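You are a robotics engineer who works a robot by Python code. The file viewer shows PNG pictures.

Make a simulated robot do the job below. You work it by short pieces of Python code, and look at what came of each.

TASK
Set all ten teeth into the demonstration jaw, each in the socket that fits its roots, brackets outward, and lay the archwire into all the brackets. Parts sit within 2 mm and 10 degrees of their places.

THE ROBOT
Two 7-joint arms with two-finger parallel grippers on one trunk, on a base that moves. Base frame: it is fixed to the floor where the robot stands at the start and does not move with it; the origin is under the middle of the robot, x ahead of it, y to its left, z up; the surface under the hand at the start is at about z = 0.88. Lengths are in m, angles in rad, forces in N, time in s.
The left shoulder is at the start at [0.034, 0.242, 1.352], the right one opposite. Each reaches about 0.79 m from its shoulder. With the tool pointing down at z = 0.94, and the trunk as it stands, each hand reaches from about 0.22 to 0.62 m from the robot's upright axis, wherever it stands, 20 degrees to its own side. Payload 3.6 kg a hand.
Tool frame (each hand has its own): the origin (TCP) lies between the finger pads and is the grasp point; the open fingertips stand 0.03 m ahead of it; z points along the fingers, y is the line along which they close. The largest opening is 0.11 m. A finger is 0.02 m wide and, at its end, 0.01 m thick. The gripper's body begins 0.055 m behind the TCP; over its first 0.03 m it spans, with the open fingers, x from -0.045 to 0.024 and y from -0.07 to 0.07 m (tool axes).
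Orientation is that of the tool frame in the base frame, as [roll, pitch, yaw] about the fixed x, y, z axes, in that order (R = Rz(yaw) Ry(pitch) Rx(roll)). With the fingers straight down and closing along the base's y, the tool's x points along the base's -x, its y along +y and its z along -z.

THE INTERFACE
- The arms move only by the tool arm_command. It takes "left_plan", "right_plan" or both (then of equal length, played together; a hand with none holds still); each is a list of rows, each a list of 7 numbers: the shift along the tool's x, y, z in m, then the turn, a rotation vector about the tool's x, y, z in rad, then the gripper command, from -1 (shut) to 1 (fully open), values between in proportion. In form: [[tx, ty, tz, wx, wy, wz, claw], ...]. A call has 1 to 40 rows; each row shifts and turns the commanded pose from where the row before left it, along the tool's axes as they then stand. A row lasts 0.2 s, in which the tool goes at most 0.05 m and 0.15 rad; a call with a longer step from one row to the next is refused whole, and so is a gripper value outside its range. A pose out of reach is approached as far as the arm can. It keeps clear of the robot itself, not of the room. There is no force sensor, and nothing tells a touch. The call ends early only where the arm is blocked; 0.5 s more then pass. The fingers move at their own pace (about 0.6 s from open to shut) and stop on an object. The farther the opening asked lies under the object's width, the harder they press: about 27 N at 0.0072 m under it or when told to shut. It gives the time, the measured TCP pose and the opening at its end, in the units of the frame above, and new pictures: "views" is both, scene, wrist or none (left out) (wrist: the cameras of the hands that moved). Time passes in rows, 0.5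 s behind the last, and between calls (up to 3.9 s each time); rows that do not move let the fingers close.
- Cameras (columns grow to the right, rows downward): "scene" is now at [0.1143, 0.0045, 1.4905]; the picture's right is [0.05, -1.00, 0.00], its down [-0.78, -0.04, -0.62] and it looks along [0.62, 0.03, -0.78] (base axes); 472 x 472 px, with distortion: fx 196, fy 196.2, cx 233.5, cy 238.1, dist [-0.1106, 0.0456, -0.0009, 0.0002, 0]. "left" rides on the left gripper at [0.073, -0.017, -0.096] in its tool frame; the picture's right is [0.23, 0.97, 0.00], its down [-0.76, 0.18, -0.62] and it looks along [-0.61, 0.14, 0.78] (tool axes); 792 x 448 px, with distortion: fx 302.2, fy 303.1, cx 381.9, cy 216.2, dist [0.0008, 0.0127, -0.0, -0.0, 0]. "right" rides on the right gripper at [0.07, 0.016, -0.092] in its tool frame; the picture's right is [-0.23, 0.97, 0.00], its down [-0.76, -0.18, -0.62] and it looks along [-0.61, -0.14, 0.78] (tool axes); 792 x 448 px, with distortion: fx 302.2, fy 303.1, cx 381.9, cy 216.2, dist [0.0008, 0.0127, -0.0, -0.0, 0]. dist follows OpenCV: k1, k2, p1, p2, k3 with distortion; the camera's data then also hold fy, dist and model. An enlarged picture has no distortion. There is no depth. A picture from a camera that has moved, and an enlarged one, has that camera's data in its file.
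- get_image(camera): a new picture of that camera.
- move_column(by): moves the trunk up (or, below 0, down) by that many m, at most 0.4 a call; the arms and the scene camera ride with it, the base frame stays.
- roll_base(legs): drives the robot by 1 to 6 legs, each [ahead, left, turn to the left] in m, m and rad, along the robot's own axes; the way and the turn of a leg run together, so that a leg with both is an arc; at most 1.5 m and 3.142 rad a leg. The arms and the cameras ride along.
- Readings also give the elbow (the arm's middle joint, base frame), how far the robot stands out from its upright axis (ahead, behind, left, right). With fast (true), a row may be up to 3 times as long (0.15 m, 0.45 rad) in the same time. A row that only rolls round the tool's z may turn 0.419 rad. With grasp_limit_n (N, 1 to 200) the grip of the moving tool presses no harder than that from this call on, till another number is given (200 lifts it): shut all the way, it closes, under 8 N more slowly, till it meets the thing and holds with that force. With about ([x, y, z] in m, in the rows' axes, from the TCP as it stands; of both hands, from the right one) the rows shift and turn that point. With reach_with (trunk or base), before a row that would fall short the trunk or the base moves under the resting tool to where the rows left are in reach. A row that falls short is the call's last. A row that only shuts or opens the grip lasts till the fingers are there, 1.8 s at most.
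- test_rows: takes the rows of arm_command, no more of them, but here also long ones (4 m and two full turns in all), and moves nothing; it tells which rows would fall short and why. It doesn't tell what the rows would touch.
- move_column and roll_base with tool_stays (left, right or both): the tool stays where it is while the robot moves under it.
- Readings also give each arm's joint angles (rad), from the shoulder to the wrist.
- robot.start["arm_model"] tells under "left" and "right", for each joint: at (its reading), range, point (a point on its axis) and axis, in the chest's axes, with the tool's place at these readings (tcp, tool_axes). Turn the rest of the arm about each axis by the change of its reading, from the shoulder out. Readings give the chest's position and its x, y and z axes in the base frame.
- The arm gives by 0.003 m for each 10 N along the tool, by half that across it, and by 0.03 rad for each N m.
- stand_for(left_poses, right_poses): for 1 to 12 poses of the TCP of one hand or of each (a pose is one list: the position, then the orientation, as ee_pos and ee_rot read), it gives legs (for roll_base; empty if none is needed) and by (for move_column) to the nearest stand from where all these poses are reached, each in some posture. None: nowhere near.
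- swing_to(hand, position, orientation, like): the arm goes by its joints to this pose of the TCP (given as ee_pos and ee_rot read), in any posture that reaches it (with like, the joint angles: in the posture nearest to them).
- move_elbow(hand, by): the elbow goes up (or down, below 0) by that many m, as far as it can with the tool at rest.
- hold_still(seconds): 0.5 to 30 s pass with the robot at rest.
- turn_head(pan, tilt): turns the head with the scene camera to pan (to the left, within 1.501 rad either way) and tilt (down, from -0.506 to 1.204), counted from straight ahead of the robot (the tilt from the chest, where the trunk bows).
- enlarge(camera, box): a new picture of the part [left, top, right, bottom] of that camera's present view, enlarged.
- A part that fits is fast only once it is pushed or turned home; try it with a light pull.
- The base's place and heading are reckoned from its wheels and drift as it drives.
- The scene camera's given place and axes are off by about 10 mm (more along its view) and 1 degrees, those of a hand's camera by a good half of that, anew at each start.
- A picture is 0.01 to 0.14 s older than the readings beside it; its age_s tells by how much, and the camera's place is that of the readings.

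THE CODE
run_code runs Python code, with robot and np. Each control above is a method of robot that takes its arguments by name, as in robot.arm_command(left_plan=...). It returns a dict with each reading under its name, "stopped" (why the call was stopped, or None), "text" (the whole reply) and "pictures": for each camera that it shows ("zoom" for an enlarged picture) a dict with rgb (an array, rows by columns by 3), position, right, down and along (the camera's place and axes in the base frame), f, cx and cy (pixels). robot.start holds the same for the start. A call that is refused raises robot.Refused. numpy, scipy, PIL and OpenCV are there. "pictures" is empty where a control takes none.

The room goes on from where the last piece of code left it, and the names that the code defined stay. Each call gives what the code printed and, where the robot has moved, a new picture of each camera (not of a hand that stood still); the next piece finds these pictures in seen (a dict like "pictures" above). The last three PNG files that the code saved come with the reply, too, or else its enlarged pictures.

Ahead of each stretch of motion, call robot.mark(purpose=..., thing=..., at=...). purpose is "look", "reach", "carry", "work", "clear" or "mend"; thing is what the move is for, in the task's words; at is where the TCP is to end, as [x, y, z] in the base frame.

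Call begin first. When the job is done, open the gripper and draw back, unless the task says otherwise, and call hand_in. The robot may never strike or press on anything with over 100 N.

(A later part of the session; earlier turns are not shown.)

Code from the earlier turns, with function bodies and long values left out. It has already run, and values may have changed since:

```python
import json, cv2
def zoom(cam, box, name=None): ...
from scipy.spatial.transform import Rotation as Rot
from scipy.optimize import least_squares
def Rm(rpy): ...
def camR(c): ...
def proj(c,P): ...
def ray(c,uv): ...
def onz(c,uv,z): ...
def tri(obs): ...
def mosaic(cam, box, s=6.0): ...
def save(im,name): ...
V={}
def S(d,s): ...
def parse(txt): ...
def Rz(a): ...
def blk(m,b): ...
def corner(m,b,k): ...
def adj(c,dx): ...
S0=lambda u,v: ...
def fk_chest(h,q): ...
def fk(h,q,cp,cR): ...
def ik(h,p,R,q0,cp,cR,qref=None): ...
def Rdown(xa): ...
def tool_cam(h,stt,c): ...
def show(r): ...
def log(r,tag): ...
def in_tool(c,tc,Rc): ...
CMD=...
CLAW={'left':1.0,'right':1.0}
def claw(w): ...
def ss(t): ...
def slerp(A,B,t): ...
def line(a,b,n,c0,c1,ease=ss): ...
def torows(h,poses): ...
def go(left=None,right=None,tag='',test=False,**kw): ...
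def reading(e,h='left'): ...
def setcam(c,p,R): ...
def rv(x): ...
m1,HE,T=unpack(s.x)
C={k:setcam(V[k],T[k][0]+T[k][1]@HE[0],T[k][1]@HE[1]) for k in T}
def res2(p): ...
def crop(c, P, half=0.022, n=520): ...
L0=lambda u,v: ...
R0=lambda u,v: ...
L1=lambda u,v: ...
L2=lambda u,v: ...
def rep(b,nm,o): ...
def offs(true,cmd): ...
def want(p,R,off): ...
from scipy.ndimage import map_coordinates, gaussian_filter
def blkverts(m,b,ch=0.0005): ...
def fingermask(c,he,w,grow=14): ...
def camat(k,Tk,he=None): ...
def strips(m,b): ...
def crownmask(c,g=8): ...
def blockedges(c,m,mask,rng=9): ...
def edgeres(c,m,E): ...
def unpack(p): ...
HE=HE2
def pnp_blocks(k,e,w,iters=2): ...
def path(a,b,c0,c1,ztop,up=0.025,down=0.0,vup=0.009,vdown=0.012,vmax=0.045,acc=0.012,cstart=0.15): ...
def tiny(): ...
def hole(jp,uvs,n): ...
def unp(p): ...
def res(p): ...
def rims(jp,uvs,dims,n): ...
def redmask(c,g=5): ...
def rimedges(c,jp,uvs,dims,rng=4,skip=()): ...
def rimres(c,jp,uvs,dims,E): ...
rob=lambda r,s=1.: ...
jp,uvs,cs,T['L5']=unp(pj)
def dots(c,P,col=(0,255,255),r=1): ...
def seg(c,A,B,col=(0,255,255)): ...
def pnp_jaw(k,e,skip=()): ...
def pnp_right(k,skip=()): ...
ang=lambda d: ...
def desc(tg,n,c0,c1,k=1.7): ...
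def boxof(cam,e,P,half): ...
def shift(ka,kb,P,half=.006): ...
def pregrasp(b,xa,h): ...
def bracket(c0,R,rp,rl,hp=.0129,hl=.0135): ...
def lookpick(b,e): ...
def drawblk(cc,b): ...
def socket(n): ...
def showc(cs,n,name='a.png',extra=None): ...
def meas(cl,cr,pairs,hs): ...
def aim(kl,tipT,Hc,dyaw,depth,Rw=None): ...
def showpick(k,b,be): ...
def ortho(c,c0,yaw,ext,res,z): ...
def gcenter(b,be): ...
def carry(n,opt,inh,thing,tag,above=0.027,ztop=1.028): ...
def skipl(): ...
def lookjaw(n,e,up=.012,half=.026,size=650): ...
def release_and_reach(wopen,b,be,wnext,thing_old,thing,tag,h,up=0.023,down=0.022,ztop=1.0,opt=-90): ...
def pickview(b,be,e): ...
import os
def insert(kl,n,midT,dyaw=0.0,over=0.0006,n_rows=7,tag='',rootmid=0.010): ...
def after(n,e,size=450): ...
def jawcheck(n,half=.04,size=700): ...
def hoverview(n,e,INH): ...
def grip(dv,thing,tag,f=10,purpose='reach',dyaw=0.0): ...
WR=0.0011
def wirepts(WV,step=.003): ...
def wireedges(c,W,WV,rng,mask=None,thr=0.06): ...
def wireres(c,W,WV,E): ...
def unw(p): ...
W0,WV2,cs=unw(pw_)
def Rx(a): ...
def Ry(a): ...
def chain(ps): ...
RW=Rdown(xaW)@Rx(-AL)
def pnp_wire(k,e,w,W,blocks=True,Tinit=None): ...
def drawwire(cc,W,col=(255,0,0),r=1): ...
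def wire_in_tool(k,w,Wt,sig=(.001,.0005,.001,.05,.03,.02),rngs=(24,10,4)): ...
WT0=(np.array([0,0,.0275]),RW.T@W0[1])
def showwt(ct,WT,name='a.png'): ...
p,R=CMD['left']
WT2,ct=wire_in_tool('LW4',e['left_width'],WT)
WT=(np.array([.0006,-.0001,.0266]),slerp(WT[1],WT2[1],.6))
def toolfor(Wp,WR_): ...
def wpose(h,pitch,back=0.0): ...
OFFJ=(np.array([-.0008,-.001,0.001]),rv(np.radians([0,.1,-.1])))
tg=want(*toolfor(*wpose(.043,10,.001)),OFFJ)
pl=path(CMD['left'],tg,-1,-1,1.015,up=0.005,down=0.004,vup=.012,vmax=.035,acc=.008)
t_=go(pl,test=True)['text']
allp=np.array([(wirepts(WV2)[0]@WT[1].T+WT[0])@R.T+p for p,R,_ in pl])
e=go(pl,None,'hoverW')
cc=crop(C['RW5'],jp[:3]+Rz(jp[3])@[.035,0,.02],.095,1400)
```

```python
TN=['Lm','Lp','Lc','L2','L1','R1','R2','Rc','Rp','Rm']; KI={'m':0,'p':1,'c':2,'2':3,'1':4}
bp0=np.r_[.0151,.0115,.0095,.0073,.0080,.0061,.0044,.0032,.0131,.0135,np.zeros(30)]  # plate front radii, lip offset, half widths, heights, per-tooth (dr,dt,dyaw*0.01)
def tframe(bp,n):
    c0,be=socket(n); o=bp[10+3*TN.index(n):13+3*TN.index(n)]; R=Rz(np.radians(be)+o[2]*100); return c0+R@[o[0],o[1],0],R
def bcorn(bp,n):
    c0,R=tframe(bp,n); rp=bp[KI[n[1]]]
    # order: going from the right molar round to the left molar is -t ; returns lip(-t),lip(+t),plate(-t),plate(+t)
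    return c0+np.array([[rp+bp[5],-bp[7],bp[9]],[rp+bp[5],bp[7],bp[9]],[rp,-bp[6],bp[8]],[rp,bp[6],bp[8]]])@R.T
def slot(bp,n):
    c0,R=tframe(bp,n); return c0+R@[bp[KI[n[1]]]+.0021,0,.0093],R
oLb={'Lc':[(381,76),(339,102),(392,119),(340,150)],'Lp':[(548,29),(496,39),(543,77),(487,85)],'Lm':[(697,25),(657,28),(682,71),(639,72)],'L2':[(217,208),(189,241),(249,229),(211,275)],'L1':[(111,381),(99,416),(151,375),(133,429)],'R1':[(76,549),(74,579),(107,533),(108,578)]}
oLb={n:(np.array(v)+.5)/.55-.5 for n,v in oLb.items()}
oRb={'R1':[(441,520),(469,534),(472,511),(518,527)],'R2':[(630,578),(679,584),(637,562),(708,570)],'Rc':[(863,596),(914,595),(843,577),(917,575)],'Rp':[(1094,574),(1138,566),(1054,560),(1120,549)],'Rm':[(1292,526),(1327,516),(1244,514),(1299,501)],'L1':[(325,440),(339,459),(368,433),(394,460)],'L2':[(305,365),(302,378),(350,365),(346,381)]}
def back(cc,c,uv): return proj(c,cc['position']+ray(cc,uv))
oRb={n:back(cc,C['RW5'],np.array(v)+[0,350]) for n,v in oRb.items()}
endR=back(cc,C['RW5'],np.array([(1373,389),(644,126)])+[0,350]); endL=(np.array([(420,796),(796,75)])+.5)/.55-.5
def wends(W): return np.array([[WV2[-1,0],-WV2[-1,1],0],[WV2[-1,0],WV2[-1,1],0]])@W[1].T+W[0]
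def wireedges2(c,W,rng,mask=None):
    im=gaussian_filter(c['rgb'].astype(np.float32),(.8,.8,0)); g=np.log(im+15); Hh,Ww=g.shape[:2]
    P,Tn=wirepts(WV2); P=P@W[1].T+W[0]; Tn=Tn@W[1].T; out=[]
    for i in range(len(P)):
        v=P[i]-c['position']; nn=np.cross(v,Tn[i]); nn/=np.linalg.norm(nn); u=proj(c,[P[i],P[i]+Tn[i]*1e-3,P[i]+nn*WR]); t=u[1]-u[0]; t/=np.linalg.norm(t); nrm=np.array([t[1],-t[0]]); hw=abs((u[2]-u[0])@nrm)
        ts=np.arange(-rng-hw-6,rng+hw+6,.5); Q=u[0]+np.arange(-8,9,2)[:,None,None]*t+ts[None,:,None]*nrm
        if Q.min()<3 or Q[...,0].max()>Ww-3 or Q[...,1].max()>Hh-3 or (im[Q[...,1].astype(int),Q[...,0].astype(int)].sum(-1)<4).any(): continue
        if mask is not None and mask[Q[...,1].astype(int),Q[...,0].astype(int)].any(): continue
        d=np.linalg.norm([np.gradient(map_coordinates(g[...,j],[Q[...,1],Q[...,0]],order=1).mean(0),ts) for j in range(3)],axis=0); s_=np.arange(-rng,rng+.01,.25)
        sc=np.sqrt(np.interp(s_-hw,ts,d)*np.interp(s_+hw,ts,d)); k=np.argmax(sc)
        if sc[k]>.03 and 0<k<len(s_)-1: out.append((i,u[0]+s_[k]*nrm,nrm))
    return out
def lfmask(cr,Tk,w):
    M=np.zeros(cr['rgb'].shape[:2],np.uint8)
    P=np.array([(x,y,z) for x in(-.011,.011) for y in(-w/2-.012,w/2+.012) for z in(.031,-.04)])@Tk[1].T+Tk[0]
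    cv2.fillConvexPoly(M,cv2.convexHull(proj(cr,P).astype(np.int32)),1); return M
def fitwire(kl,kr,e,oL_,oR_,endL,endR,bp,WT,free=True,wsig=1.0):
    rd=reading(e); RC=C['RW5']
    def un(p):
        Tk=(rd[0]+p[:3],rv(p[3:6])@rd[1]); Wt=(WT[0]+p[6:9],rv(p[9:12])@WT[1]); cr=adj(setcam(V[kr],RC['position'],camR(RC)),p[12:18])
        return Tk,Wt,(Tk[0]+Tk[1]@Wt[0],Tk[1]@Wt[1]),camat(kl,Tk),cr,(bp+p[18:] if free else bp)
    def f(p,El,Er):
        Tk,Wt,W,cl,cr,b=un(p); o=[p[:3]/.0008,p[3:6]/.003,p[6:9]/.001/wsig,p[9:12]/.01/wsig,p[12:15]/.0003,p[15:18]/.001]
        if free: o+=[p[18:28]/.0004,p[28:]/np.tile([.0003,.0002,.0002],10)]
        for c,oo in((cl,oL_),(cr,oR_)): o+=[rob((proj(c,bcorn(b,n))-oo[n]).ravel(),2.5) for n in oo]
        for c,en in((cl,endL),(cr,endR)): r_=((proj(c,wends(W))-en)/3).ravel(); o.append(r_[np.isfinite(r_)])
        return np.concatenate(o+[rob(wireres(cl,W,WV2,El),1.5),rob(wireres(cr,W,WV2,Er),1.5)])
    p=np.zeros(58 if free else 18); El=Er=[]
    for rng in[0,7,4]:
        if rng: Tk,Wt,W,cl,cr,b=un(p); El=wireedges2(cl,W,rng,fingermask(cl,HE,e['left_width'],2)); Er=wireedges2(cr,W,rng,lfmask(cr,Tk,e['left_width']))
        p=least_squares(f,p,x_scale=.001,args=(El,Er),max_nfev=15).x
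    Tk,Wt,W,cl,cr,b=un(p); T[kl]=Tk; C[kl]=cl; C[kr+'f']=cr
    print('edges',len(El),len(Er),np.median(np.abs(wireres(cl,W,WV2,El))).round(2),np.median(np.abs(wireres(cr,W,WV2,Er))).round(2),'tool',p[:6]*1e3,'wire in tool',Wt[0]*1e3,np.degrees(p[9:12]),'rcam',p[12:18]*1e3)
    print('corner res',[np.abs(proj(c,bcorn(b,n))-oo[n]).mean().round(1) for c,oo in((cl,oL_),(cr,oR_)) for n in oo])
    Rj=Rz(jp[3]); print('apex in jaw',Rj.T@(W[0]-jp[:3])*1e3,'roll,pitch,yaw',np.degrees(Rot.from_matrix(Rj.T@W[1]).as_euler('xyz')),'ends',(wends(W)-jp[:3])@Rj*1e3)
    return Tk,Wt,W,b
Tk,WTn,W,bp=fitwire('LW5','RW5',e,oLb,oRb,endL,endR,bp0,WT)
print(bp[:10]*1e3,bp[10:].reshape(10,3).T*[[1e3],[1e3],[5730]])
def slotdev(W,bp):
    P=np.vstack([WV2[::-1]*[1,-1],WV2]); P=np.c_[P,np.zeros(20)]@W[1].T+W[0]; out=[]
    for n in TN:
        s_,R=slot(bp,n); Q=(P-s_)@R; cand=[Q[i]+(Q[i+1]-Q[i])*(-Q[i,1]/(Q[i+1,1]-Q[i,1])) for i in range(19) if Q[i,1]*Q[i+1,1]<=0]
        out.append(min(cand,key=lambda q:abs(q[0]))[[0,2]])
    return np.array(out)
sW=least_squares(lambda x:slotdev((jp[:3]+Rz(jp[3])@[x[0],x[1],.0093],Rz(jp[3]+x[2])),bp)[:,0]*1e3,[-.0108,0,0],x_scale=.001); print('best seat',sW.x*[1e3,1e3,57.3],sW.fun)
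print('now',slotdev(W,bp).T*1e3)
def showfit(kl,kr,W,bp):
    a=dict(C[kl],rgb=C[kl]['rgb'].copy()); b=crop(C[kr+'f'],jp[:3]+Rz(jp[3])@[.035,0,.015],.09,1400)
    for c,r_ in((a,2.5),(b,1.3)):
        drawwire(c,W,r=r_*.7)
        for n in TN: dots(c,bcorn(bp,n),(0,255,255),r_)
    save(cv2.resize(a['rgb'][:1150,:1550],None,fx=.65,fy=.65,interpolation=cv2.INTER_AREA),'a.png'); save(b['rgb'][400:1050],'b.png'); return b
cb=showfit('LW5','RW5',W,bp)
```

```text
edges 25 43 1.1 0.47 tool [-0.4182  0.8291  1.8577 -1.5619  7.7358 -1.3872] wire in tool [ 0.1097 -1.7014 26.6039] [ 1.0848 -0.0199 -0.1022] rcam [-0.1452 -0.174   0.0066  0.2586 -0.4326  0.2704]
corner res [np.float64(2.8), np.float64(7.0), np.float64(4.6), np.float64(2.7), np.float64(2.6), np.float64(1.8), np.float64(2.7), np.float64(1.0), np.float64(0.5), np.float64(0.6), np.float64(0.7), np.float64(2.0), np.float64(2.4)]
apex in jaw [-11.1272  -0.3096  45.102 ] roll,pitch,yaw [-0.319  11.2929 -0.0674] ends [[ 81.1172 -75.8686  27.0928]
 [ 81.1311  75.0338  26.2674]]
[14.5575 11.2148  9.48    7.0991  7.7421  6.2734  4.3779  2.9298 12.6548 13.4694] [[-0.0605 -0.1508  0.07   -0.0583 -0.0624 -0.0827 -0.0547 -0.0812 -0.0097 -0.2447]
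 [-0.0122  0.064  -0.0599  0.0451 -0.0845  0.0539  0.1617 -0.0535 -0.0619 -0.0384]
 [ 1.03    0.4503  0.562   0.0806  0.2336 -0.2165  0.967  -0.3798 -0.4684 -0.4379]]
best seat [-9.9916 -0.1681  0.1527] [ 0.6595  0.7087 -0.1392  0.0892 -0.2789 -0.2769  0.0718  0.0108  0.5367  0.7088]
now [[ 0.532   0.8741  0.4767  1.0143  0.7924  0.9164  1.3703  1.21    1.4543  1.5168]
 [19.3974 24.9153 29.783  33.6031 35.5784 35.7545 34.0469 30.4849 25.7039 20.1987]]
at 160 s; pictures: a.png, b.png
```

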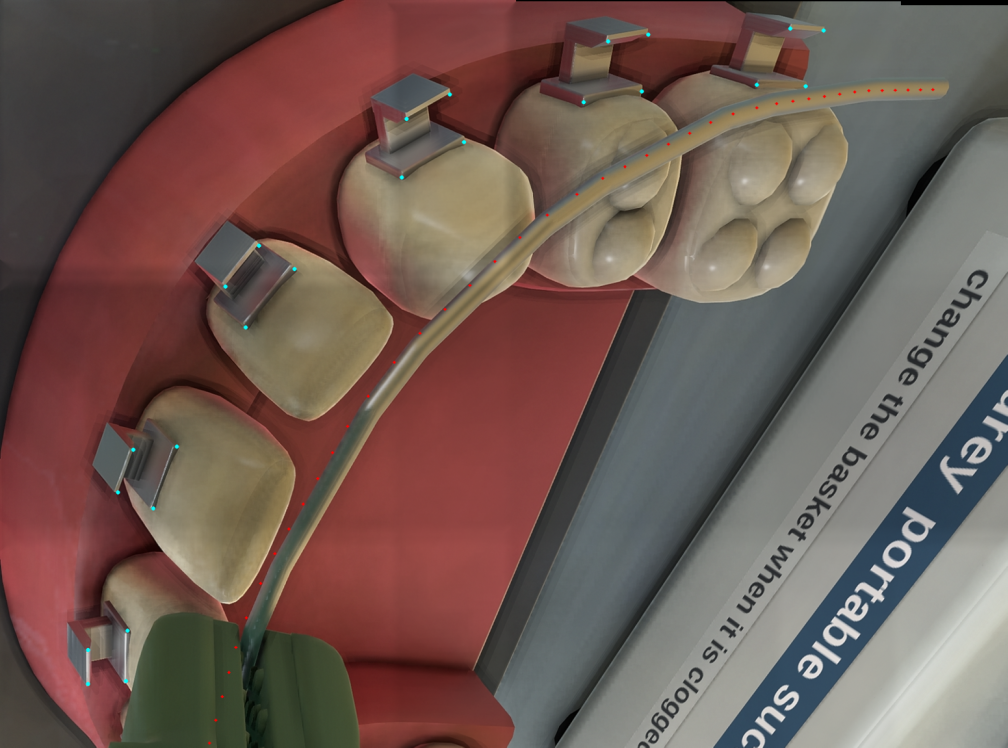

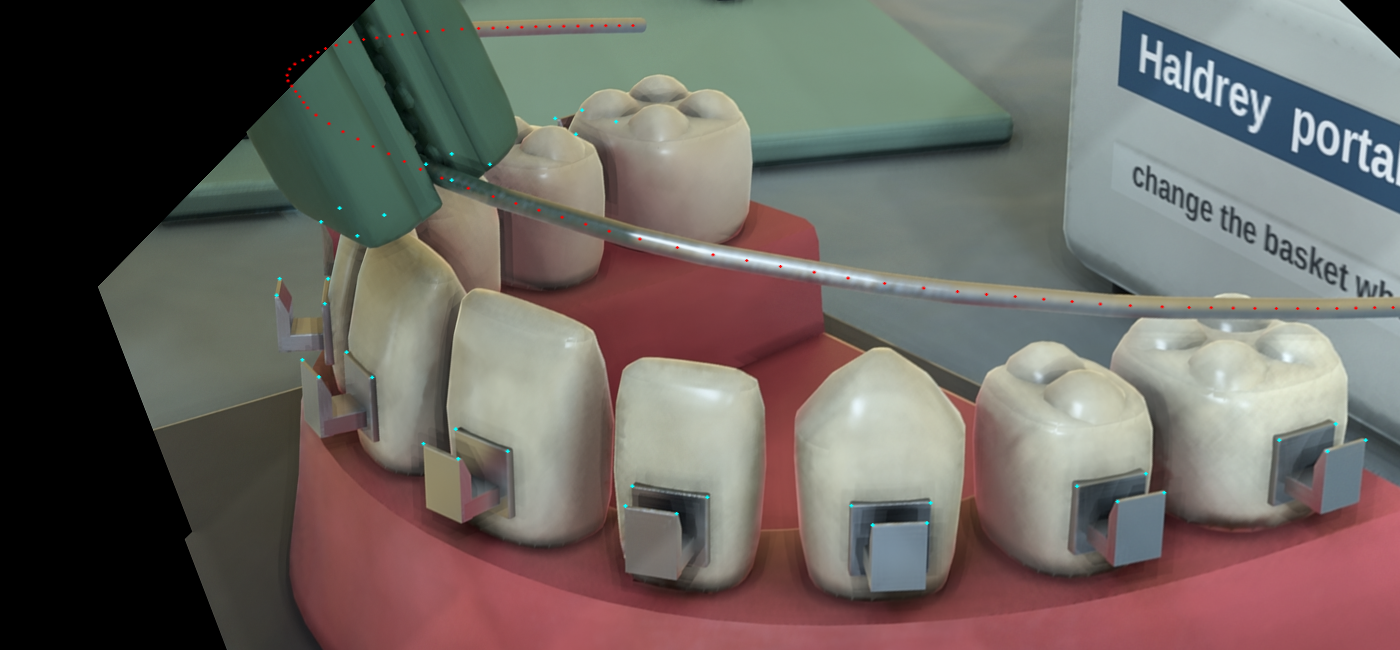

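```python
WVb=WV2.copy()
def fitwire(kl,kr,e,oL_,oR_,endL,endR,bp,WT,free=True,wsig=1.0):
    global WV2
    rd=reading(e); RC=C['RW5']; W00=WV2.copy()
    def un(p):
        global WV2
        if free: WV2=W00*(1+p[58]); WV2[-1]+=p[59]*np.array([.992,.125])
        Tk=(rd[0]+p[:3],rv(p[3:6])@rd[1]); Wt=(WT[0]+p[6:9],rv(p[9:12])@WT[1]); cr=adj(setcam(V[kr],RC['position'],camR(RC)),p[12:18])
        return Tk,Wt,(Tk[0]+Tk[1]@Wt[0],Tk[1]@Wt[1]),camat(kl,Tk),cr,(bp+p[18:58] if free else bp)
    def f(p,El,Er):
        Tk,Wt,W,cl,cr,b=un(p); o=[p[:3]/.0008,p[3:6]/.003,p[6:9]/np.array([.001,.0002,.001])/wsig,p[9:12]/.01/wsig,p[12:15]/.0003,p[15:18]/.001]
        if free: o+=[p[18:28]/.0004,p[28:58]/np.tile([.0003,.0002,.0002],10),[p[58]/.01,p[59]/.001]]
        for c,oo in((cl,oL_),(cr,oR_)): o+=[rob((proj(c,bcorn(b,n))-oo[n]).ravel(),2.5) for n in oo]
        for c,en in((cl,endL),(cr,endR)): r_=((proj(c,wends(W))-en)/4).ravel(); o.append(r_[np.isfinite(r_)])
        return np.concatenate(o+[rob(wireres(cl,W,WV2,El),1.5),rob(wireres(cr,W,WV2,Er),1.5)])
    p=np.zeros(60 if free else 18); El=Er=[]
    for rng in[0,10,6,4]:
        if rng: Tk,Wt,W,cl,cr,b=un(p); El=wireedges2(cl,W,rng,fingermask(cl,HE,e['left_width'],2)); Er=wireedges2(cr,W,min(rng,6),lfmask(cr,Tk,e['left_width']))
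        p=least_squares(f,p,x_scale=.001,args=(El,Er),max_nfev=15).x
    Tk,Wt,W,cl,cr,b=un(p); T[kl]=Tk; C[kl]=cl; C[kr+'f']=cr
    print('edges',len(El),len(Er),np.median(np.abs(wireres(cl,W,WV2,El))).round(2),np.median(np.abs(wireres(cr,W,WV2,Er))).round(2),'tool',p[:6]*1e3,'wire in tool',Wt[0]*1e3,np.degrees(p[9:12]),'rcam',p[12:18]*1e3,p[58:])
    print('corner res',[float(np.abs(proj(c,bcorn(b,n))-oo[n]).mean().round(1)) for c,oo in((cl,oL_),(cr,oR_)) for n in oo])
    Rj=Rz(jp[3]); print('apex in jaw',Rj.T@(W[0]-jp[:3])*1e3,'roll,pitch,yaw',np.degrees(Rot.from_matrix(Rj.T@W[1]).as_euler('xyz')),'ends',(wends(W)-jp[:3])@Rj*1e3)
    return Tk,Wt,W,b
Tk,WTn,W,bp=fitwire('LW5','RW5',e,oLb,oRb,endL,endR,bp0,WT)
print(bp[:10]*1e3)
sW=least_squares(lambda x:slotdev((jp[:3]+Rz(jp[3])@[x[0],x[1],.0093],Rz(jp[3]+x[2])),bp)[:,0]*1e3,[-.0108,0,0],x_scale=.001); print('best seat',sW.x*[1e3,1e3,57.3],sW.fun)
print('now',slotdev(W,bp).T*1e3)
cb=showfit('LW5','RW5',W,bp); os.remove('b.png')
```

```text
edges 37 45 0.34 0.52 tool [-0.2545  0.4433  0.6891  1.2496 -0.1014 -0.401 ] wire in tool [ 0.7279 -0.0861 26.8341] [ 1.3599 -0.0079 -0.0073] rcam [-0.0612 -0.0775  0.1329  0.4287  0.233   0.007 ] [-0.0027 -0.0015]
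corner res [2.7, 7.2, 4.8, 3.0, 2.8, 1.7, 2.3, 1.0, 0.5, 0.6, 0.6, 2.1, 2.5]
apex in jaw [-9.2842 -0.0637 44.4762] roll,pitch,yaw [-0.2097 11.0949 -0.0721] ends [[ 81.3076 -75.2437  26.9734]
 [ 81.3916  74.8897  26.4325]]
[14.4355 11.0812  9.3852  7.0477  7.6881  6.2505  4.3737  2.9144 12.6875 13.5046]
best seat [-9.9351 -0.0363  0.0261] [ 0.6567  0.7683 -0.1499  0.0097 -0.3289 -0.2081  0.1184  0.031   0.5107  0.6739]
now [[ 0.5929  0.7192 -0.3156 -0.4427 -0.9773 -0.8206 -0.2186  0.052   0.7185  0.9495]
 [19.5616 24.9752 29.6666 33.217  34.9974 35.1117 33.4645 30.0642 25.4338 20.0477]]
at 160 s; pictures: a.png
```

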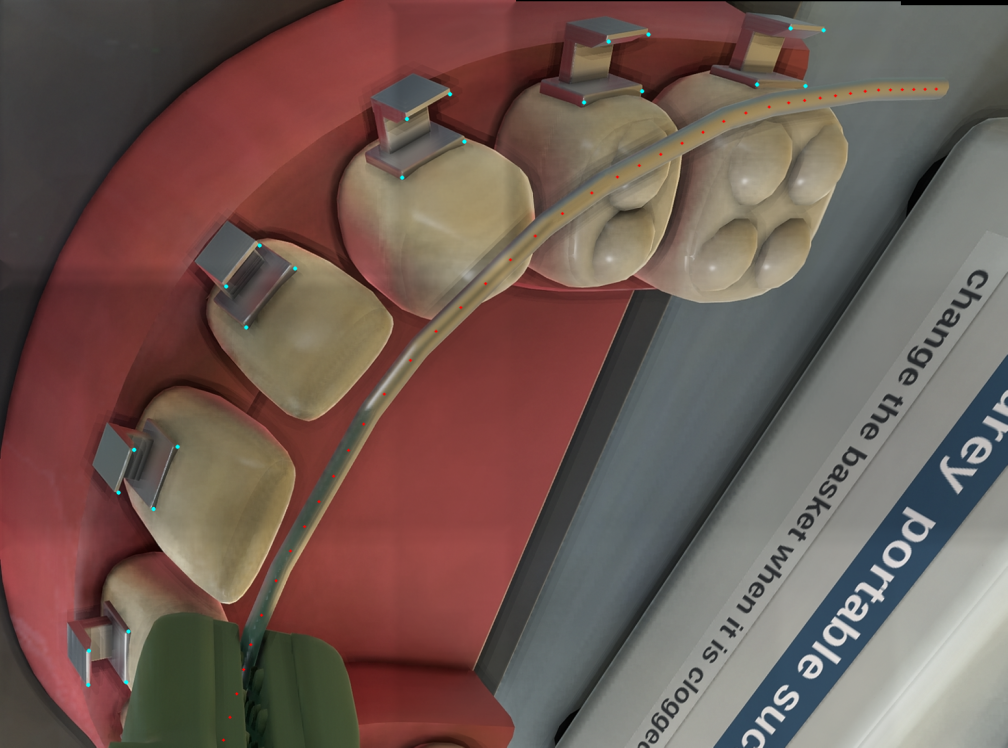

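```python
WT=WTn
def wpose(h,pitch,u=-.0091): return (jp[:3]+Rz(jp[3])@[u,0,h],Rz(jp[3])@Ry(pitch))
tg=want(*toolfor(*wpose(.0315,13.0)),offs(Tk,CMD['left'])); print((tg[0]-CMD['left'][0])*1e3)
e=go(desc(tg,5,-1,-1,k=1.6),None,'lowW')
def lookwire(n,e):
    kl,kr='LW%d'%n,'RW%d'%n; V[kl]=mosaic('left',[330,0,620,270]); V[kr]=mosaic('right',[500,15,792,235])
    rd=reading(e); C[kl]=camat(kl,(rd[0]+[-.0002,.0004,.0005],rd[1])); C[kr+'f']=setcam(V[kr],C['RW5f']['position'],camR(C['RW5f'])); return kl,kr
def patchmatch(cref,cnew,n,half=.007):
    # returns the bracket corners of tooth n in the new picture, by matching a look-at patch
    P=bcorn(bp,n); c0=P.mean(0)-[0,0,.002]; a=crop(cref,c0,half*.8,112); b=crop(cnew,c0,half*1.2,168)
    r_=cv2.matchTemplate(b['rgb'],a['rgb'],cv2.TM_CCOEFF_NORMED); r_=cv2.resize(r_,None,fx=4,fy=4,interpolation=cv2.INTER_CUBIC); _,mx,_,loc=cv2.minMaxLoc(r_); sh=(np.array(loc)+.5)/4-.5-28
    return back(b,cnew,proj(b,P)+sh),mx
def trackfit(kl,kr,e,Lref='LW5'):
    oL_={};oR_={}
    for n in oLb:
        u,s_=patchmatch(C[Lref],C[kl],n)
        if s_>.6: oL_[n]=u
    for n in oRb:
        u,s_=patchmatch(C['RW5f'],C[kr+'f'],n)
        if s_>.75: oR_[n]=u
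    print(list(oL_),list(oR_)); nan=np.full((2,2),np.nan)
    return fitwire(kl,kr,e,oL_,oR_,nan,nan,bp,WT,free=False,wsig=.6)
kl,kr=lookwire(6,e); Tk,WTn,W,_=trackfit(kl,kr,e); print(slotdev(W,bp).T*1e3); cb=showfit(kl,kr,W,bp)
```

```text
[  0.9848   0.1908 -12.6231]
stopped: None t 161.1 chest [0.2408, -0.2217, 1.2522] q [1.283, 0.183, -1.607, 2.129, 1.778, -2.426, 1.436]
left ee [0.544, -0.2124, 0.9786] [2.745, -0.005, 1.797] w 0.0011 fk-ee [ 0.4608  0.3167 -0.1727] cam in tool [ 72.8328 -16.6992 -94.9578] [-0.5671 -0.4514  1.2885]
right ee [0.5676, -0.4395, 0.9753] [2.837, 0.219, -2.976] w 0.0058 fk-ee [ 0.0223  0.2244 -0.3105] cam in tool [ 70.3812  14.5384 -93.037 ] [-0.4778 -0.5983  1.7232]
left ee-cmd mm [-0.0687 -1.1856  2.5465] deg [-0.0835 -0.1694 -0.0664]
['Lc', 'Lp', 'L2', 'L1'] ['R1', 'R2', 'Rc', 'Rp', 'Rm', 'L1']
edges 36 39 0.7 0.64 tool [-0.3905 -0.0259  0.178   0.9588  0.8856 -2.2322] wire in tool [ 0.7296 -0.1437 26.3799] [ 0.0654 -0.0693 -0.1045] rcam [-0.0371 -0.0669  0.0652  0.5018 -0.0181  0.0059] []
corner res [0.2, 0.6, 0.4, 0.4, 0.2, 0.2, 0.2, 0.2, 0.3, 0.3]
apex in jaw [-9.0835 -0.0352 31.8988] roll,pitch,yaw [ 0.0113 13.0836  0.0092] ends [[ 80.8874 -75.0877  10.9775]
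 [ 80.8703  75.0469  11.0048]]
[[ 0.7868  0.8734 -0.2386 -0.5093 -1.1564 -1.0282 -0.3729 -0.0242  0.6553  0.8545]
 [ 4.4619 10.8579 16.3681 20.4746 22.453  22.463  20.4221 16.335  10.8035  4.3976]]
at 161 s; pictures: scene, left, a.png, b.png
```

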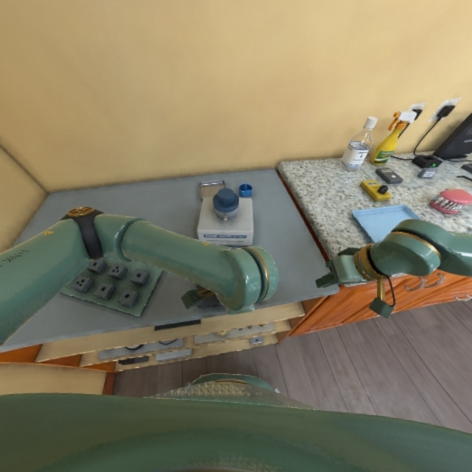

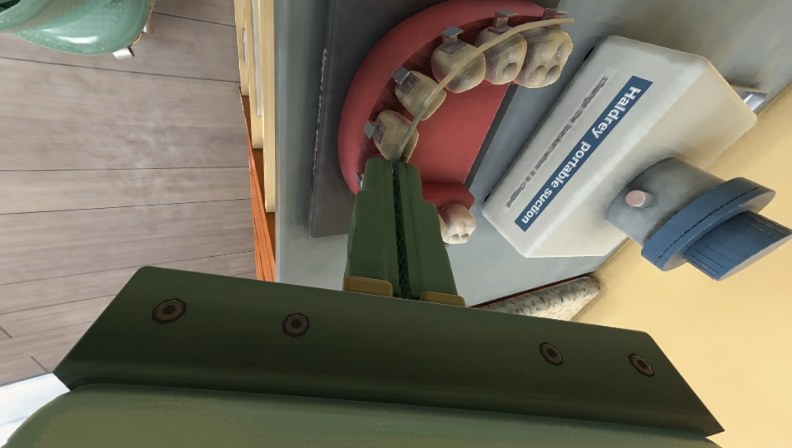

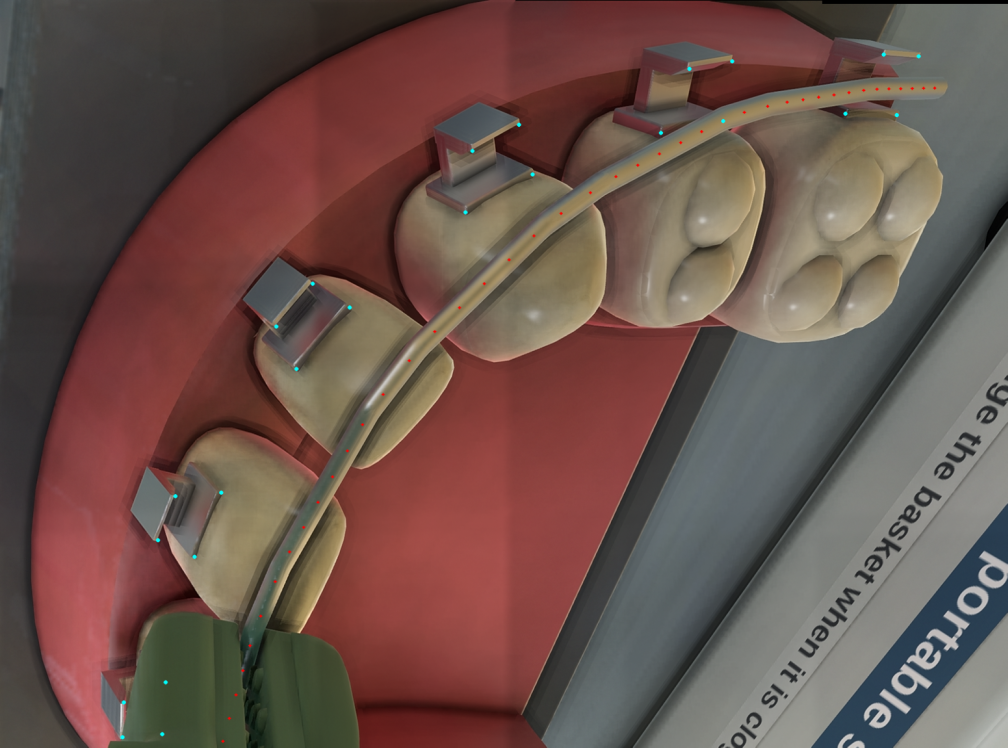

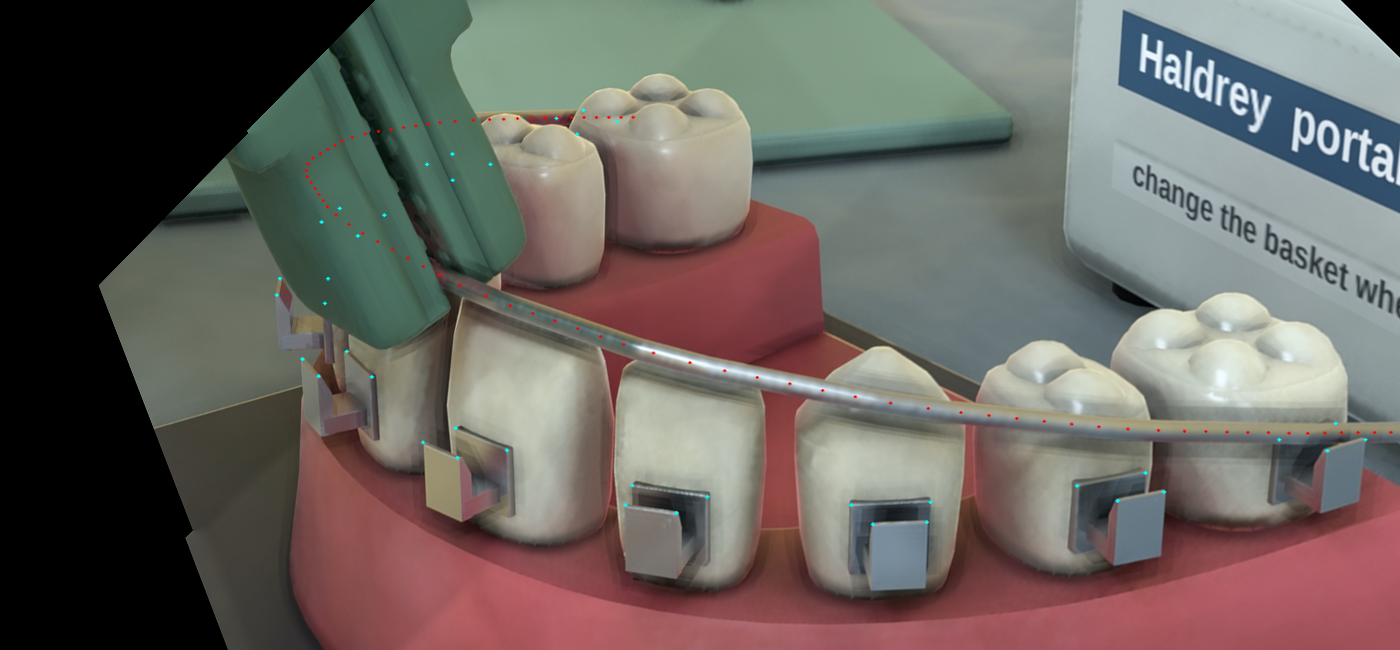

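```python
p,R=CMD['left']; tg=(p+[0,0,-.0036],R)
e=go(line(CMD['left'],tg,3,-1,-1),None,'lowW2')
kl,kr=lookwire(7,e); Tk,WTn,W,_=trackfit(kl,kr,e,'LW6'); print(slotdev(W,bp).T*1e3); cb=showfit(kl,kr,W,bp)
```

```text
stopped: None t 162.2 chest [0.2408, -0.2216, 1.2522] q [1.272, 0.185, -1.609, 2.128, 1.763, -2.423, 1.429]
left ee [0.545, -0.2131, 0.9747] [2.744, -0.005, 1.795] w 0.0011 fk-ee [-1.1539  1.1998  0.5162] cam in tool [ 73.9713 -17.8143 -93.8495] [-0.5667 -0.451   1.286 ]
right ee [0.5676, -0.4394, 0.9753] [2.837, 0.219, -2.976] w 0.0058 fk-ee [ 0.0223  0.2    -0.2886] cam in tool [ 70.3973  14.4454 -93.07  ] [-0.4777 -0.5983  1.7232]
left ee-cmd mm [ 0.9313 -1.8856  2.2465] deg [-0.0709 -0.2252 -0.1813]
['Lc', 'Lm', 'L2', 'L1', 'R1'] ['R1', 'R2', 'Rc', 'Rm']
edges 39 36 0.61 0.51 tool [-0.9677  0.7952  0.6531 -2.2246 -2.8566 -0.0527] wire in tool [ 1.1369 -0.1016 27.2304] [-0.0296  0.263   0.3481] rcam [ 0.0123  0.0931  0.142   0.0806  0.3668 -0.0664] []
corner res [0.5, 10.6, 0.7, 0.5, 14.9, 0.4, 0.2, 0.2, 0.5]
apex in jaw [-8.8896  0.903  28.0803] roll,pitch,yaw [ 0.2431 12.8095 -0.2042] ends [[ 80.8327 -74.483    7.2933]
 [ 81.5099  75.6486   7.9129]]
[[ 1.3501  1.4562  0.2024 -0.3375 -1.2561 -1.306  -0.8806 -0.7052 -0.0533  0.2198]
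 [ 1.4654  7.7147 13.0641 16.9654 18.7244 18.5564 16.4038 12.3275  6.8987  0.6312]]
at 162 s; pictures: scene, left, a.png, b.png
```

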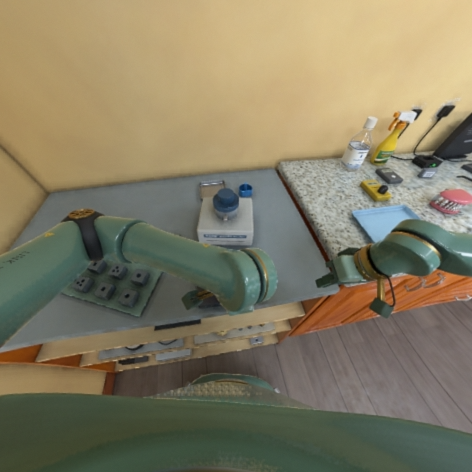

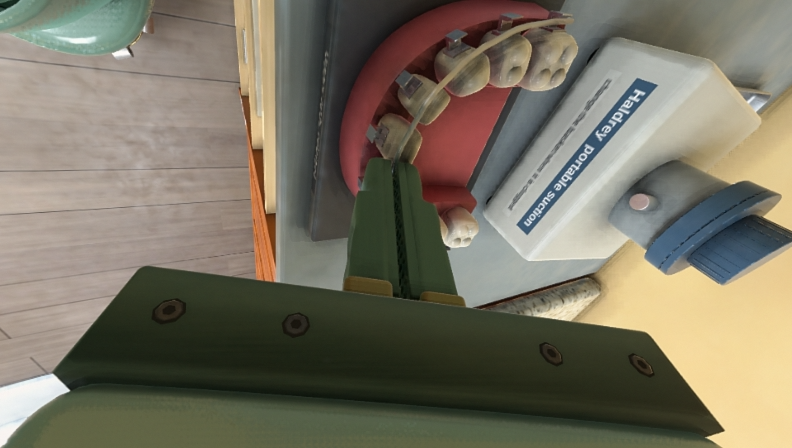

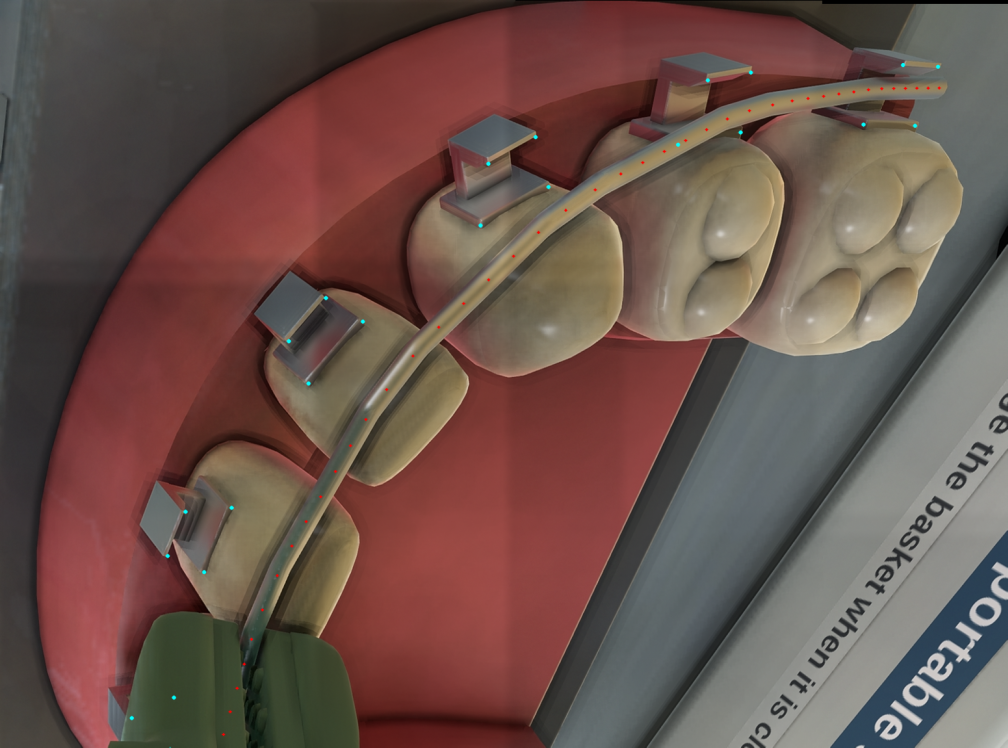

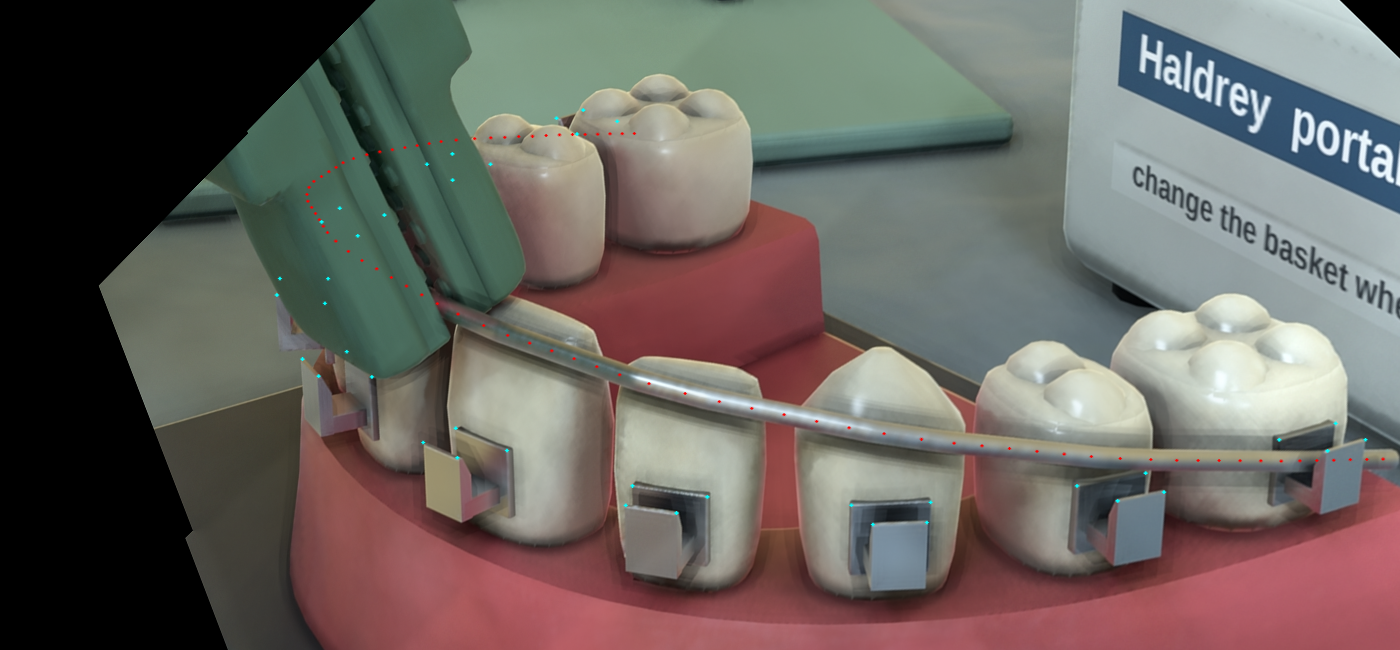

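```python
p,R=CMD['left']; robot.mark(purpose='clear',thing='archwire',at=[float(x) for x in p])
e=go([(p,R,claw(0.008))],None,'relW')
kl,kr=lookwire(8,e)
b=crop(C[kr+'f'],jp[:3]+Rz(jp[3])@[.035,0,.015],.095,1400); save(b['rgb'][400:1050],'b.png')
save(cv2.resize(V[kl]['rgb'][:1400,:1750],None,fx=.6,fy=.6,interpolation=cv2.INTER_AREA),'a.png')
```

```text
stopped: None t 163.1 chest [0.2408, -0.2216, 1.2523] q [1.276, 0.185, -1.611, 2.128, 1.763, -2.423, 1.431]
left ee [0.5452, -0.2133, 0.975] [2.742, -0.005, 1.795] w 0.0091 fk-ee [-0.5069  1.6895  0.9589] cam in tool [ 74.9659 -16.4697 -93.9337] [-0.5677 -0.4517  1.2847]
right ee [0.5676, -0.4395, 0.9753] [2.837, 0.219, -2.976] w 0.0058 fk-ee [ 0.0468  0.3    -0.1754] cam in tool [ 70.3812  14.5384 -93.037 ] [-0.4778 -0.5984  1.7232]
left ee-cmd mm [ 1.1313 -2.0856  2.5465] deg [-0.0452 -0.3369 -0.182 ]
at 163 s; pictures: scene, left, b.png, a.png
```

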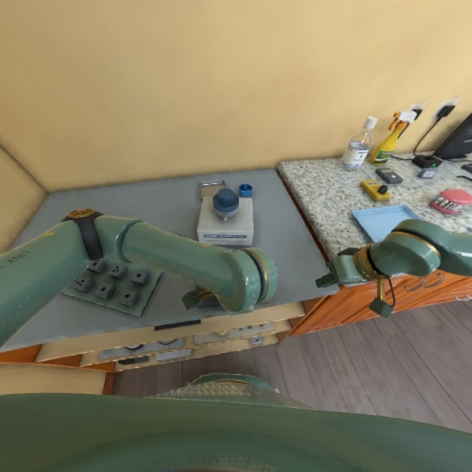

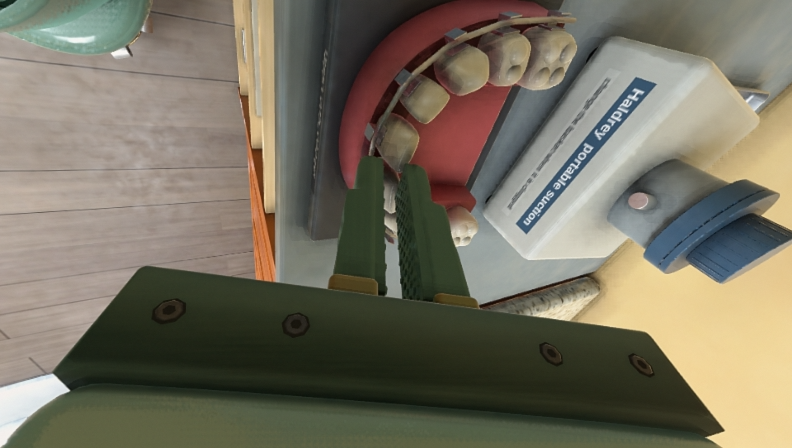

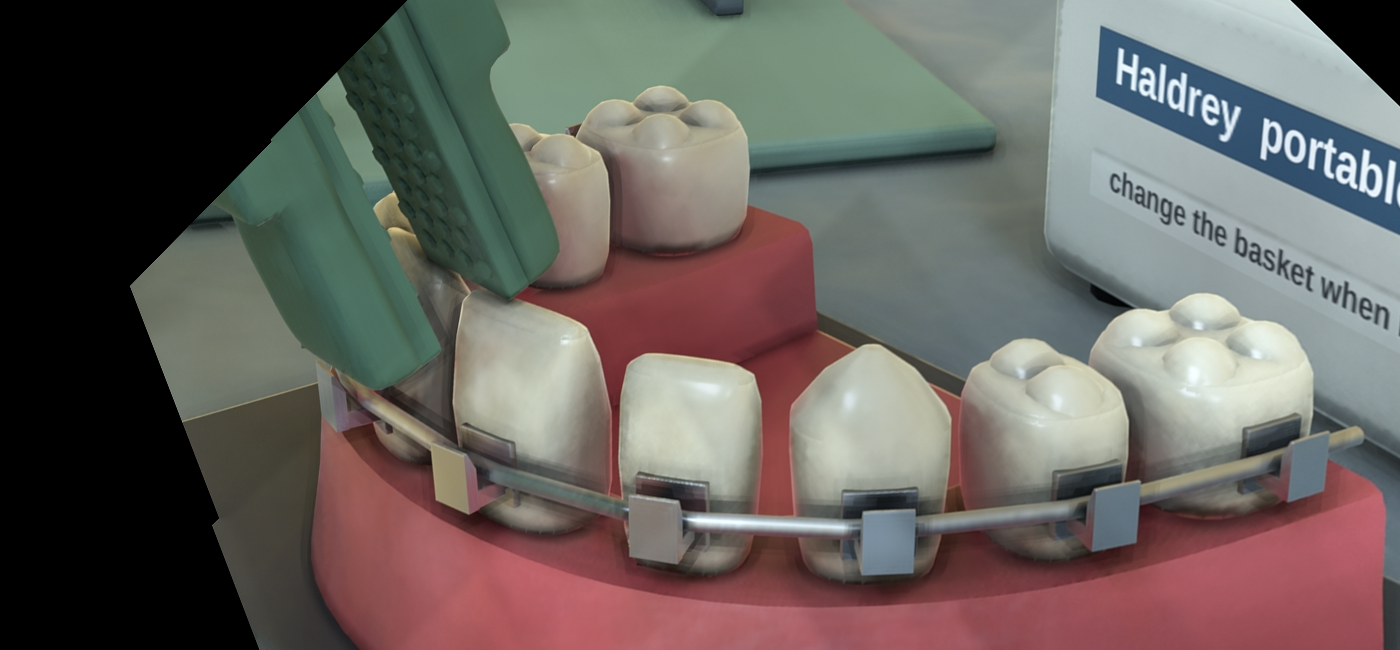

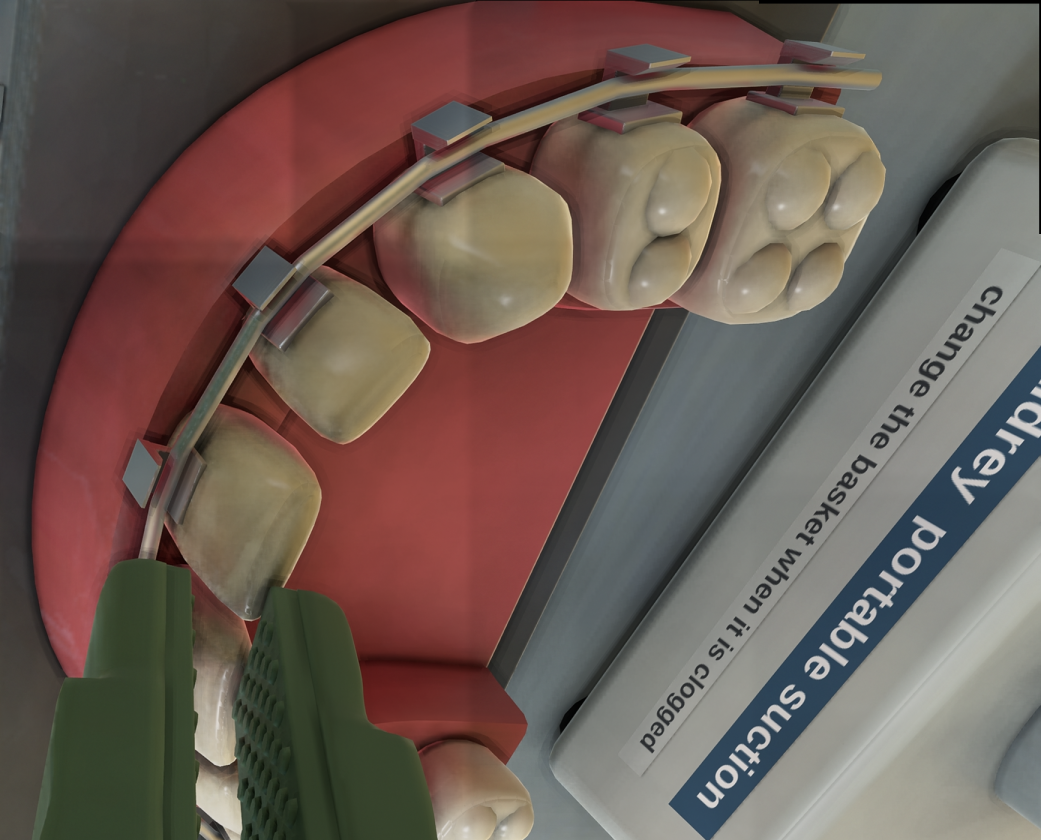

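```python
def fitfree(cl,cr,wl):
    Wn=wpose(.0095,0,-.0099); d=np.zeros(6); Wf=lambda d:(Wn[0]+d[:3],rv(d[3:])@Wn[1])
    def brmask(c):
        M=np.zeros(c['rgb'].shape[:2],np.uint8)
        for n in TN:
            P=bcorn(bp,n)[:2]; cv2.fillConvexPoly(M,cv2.convexHull(proj(c,np.vstack([P,P-[0,0,.008]])).astype(np.int32)),1)
        return cv2.dilate(M,np.ones((5,5),np.uint8))
    Pm=wirepts(WV2)[0]
    for rng in[12,6,4]:
        El=[x for x in wireedges2(cl,Wf(d),rng,fingermask(cl,HE,wl,2)|brmask(cl)) if Pm[x[0],1]>.008]
        Er=[x for x in wireedges2(cr,Wf(d),rng*.7,brmask(cr)) if Pm[x[0],1]<.005]
        d=least_squares(lambda d:np.r_[rob(wireres(cl,Wf(d),WV2,El),rng/4),rob(wireres(cr,Wf(d),WV2,Er),rng/4),d[:3]/.002,d[3:]/.02],d,x_scale=.001).x
    W=Wf(d); Rj=Rz(jp[3]); print(len(El),len(Er),np.median(np.abs(wireres(cl,W,WV2,El))),np.median(np.abs(wireres(cr,W,WV2,Er))),'apex',Rj.T@(W[0]-jp[:3])*1e3,np.degrees(Rot.from_matrix(Rj.T@W[1]).as_euler('xyz'))); print(slotdev(W,bp).T*1e3); return W
ob={n:patchmatch(C['LW7'],C[kl],n) for n in['Lm','Lp','Lc','L2','L1']}; print({n:round(v[1],2) for n,v in ob.items()})
pk={'Lm':[(864,56),(829,55),(843,111),(795,110)],'Lp':[(690,60),(650,68),(682,118),(624,130)],'Lc':[(491,120),(448,145),(503,168),(442,204)],'L2':[(294,267),(259,309),(331,293),(282,349)],'L1':[(161,466),(143,507),(205,463),(178,523)]}
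pk={n:(np.array(v)+.5)/.6-.5 for n,v in pk.items()}; rd=reading(e)
d=least_squares(lambda d:np.concatenate([rob((proj(camat(kl,(rd[0]+d[:3],rv(d[3:])@rd[1])),bcorn(bp,n))-pk[n]).ravel(),2.5) for n in pk]+[d[:3]/.0008,d[3:]/.002]),np.zeros(6),x_scale=.001).x; print(d*1e3)
C[kl]=camat(kl,(rd[0]+d[:3],rv(d[3:])@rd[1]))
Wf_=fitfree(C[kl],C[kr+'f'],e['left_width'])
ims=[crop(C[kr+'f'],slot(bp,n)[0],.011,400)['rgb'] for n in['R1','Rp','Rm']]+[crop(C[kl],slot(bp,n)[0],.011,400)['rgb'] for n in['L1','Lc','Lm']]
save(np.vstack([np.hstack(ims[:3]),np.hstack(ims[3:])]),'a.png')
```

```text
{'Lm': 0.85, 'Lp': 0.26, 'Lc': 0.55, 'L2': 0.66, 'L1': 0.52}
[-0.2659  0.2989 -0.074  -1.7204  0.9268  2.4452]
27 26 0.37589196704521166 0.5416674081105365 apex [-9.7002  0.1701  8.4254] [-0.6282 -0.0832  0.1073]
[[ 0.9513  0.9998 -0.0293 -0.0225 -0.507  -0.4937 -0.2455 -0.3474  0.1538  0.3116]
 [-1.5644 -1.5434 -1.4523 -1.2794 -1.0262 -0.7213 -0.4364 -0.216  -0.0568  0.0439]]
at 163 s; pictures: a.png
```

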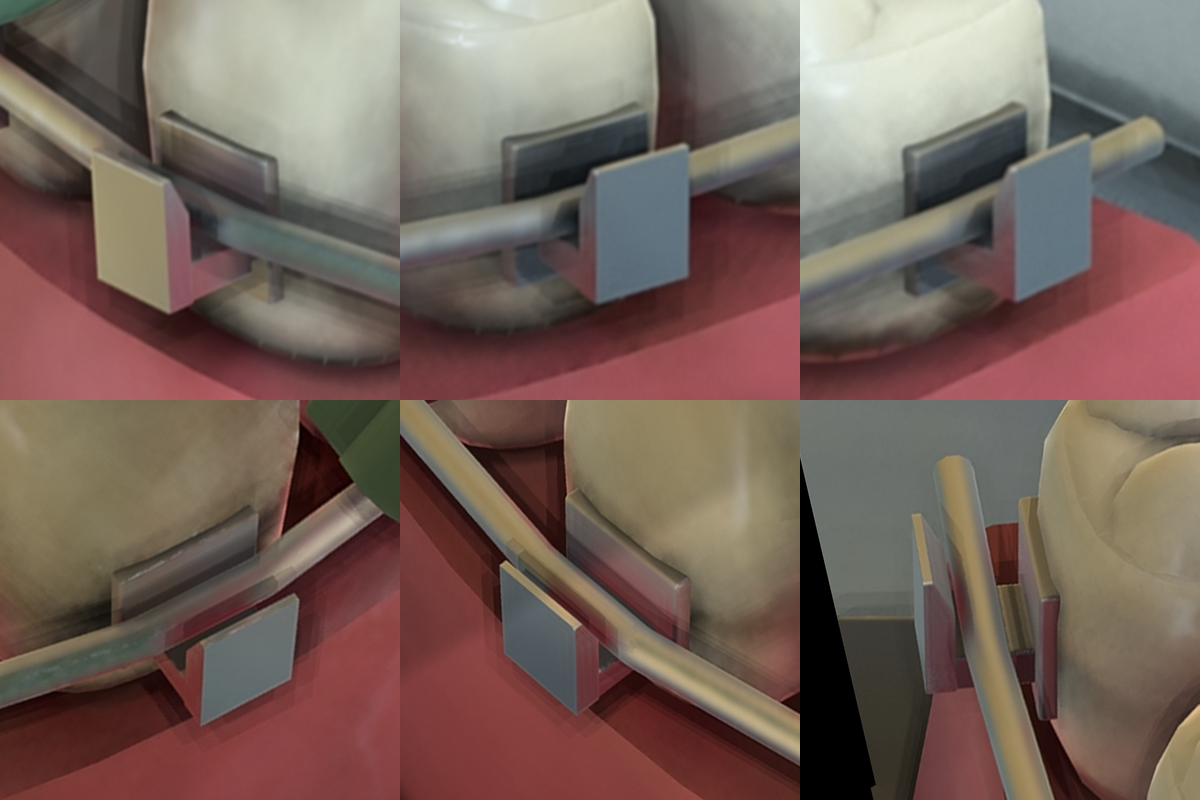

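```python
a=CMD['left']; tg=(np.array([0.585,-0.115,1.10]),Rdown(102.7)); n=9; pl=[]
for i in range(1,n+1):
    t=i/n; h=ss((t-.2)/.8); pl.append((a[0]+(tg[0]-a[0])*np.array([h,h,ss(t)]),slerp(a[1],tg[1],h),CLAW['left']+(1-CLAW['left'])*float(np.clip((t-.3)/.6,0,1))))
pr=[(CMD['right'][0],CMD['right'][1],-0.9+1.9*min(1,i/6)) for i in range(1,n+1)]
print(go(pl,pr,test=True)['text'])
robot.mark(purpose='clear',thing='archwire',at=[float(x) for x in tg[0]])
e=go(pl,pr,'clear')
V['LF']=mosaic('left',[280,70,500,260]); rd=reading(e); C['LF']=camat('LF',rd)
cc=crop(C['LF'],jp[:3]+Rz(jp[3])@[.037,0,.01],.09,1000); save(cc['rgb'],'a.png')
z=mosaic('scene',[185,240,275,315]); save(z,'b.png')
```

```text
every row is in reach
stopped: None t 165.4 chest [0.2407, -0.2227, 1.255] q [1.48, 0.545, -1.229, 2.079, 2.429, -2.36, 1.031]
left ee [0.5847, -0.1158, 1.1022] [-3.141, 0.006, 1.792] w 0.108 fk-ee [0.9097 0.1719 1.0435] cam in tool [ 74.6969 -16.135  -94.3403] [-0.5669 -0.4484  1.2871]
right ee [0.5688, -0.4395, 0.9741] [2.833, 0.218, -2.974] w 0.1099 fk-ee [-0.7086 -0.6346  1.1645] cam in tool [ 71.7778  15.6963 -93.7093] [-0.4755 -0.6     1.7237]
left ee-cmd mm [-0.3 -0.8  2.2] deg [-0.3428 -0.0424 -0.0261]
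right ee-cmd mm [ 0.0371 -0.6474 -0.3473] deg [ 0.1655  0.166  -0.1121]
at 165 s; pictures: scene, right, left, a.png, b.png
```

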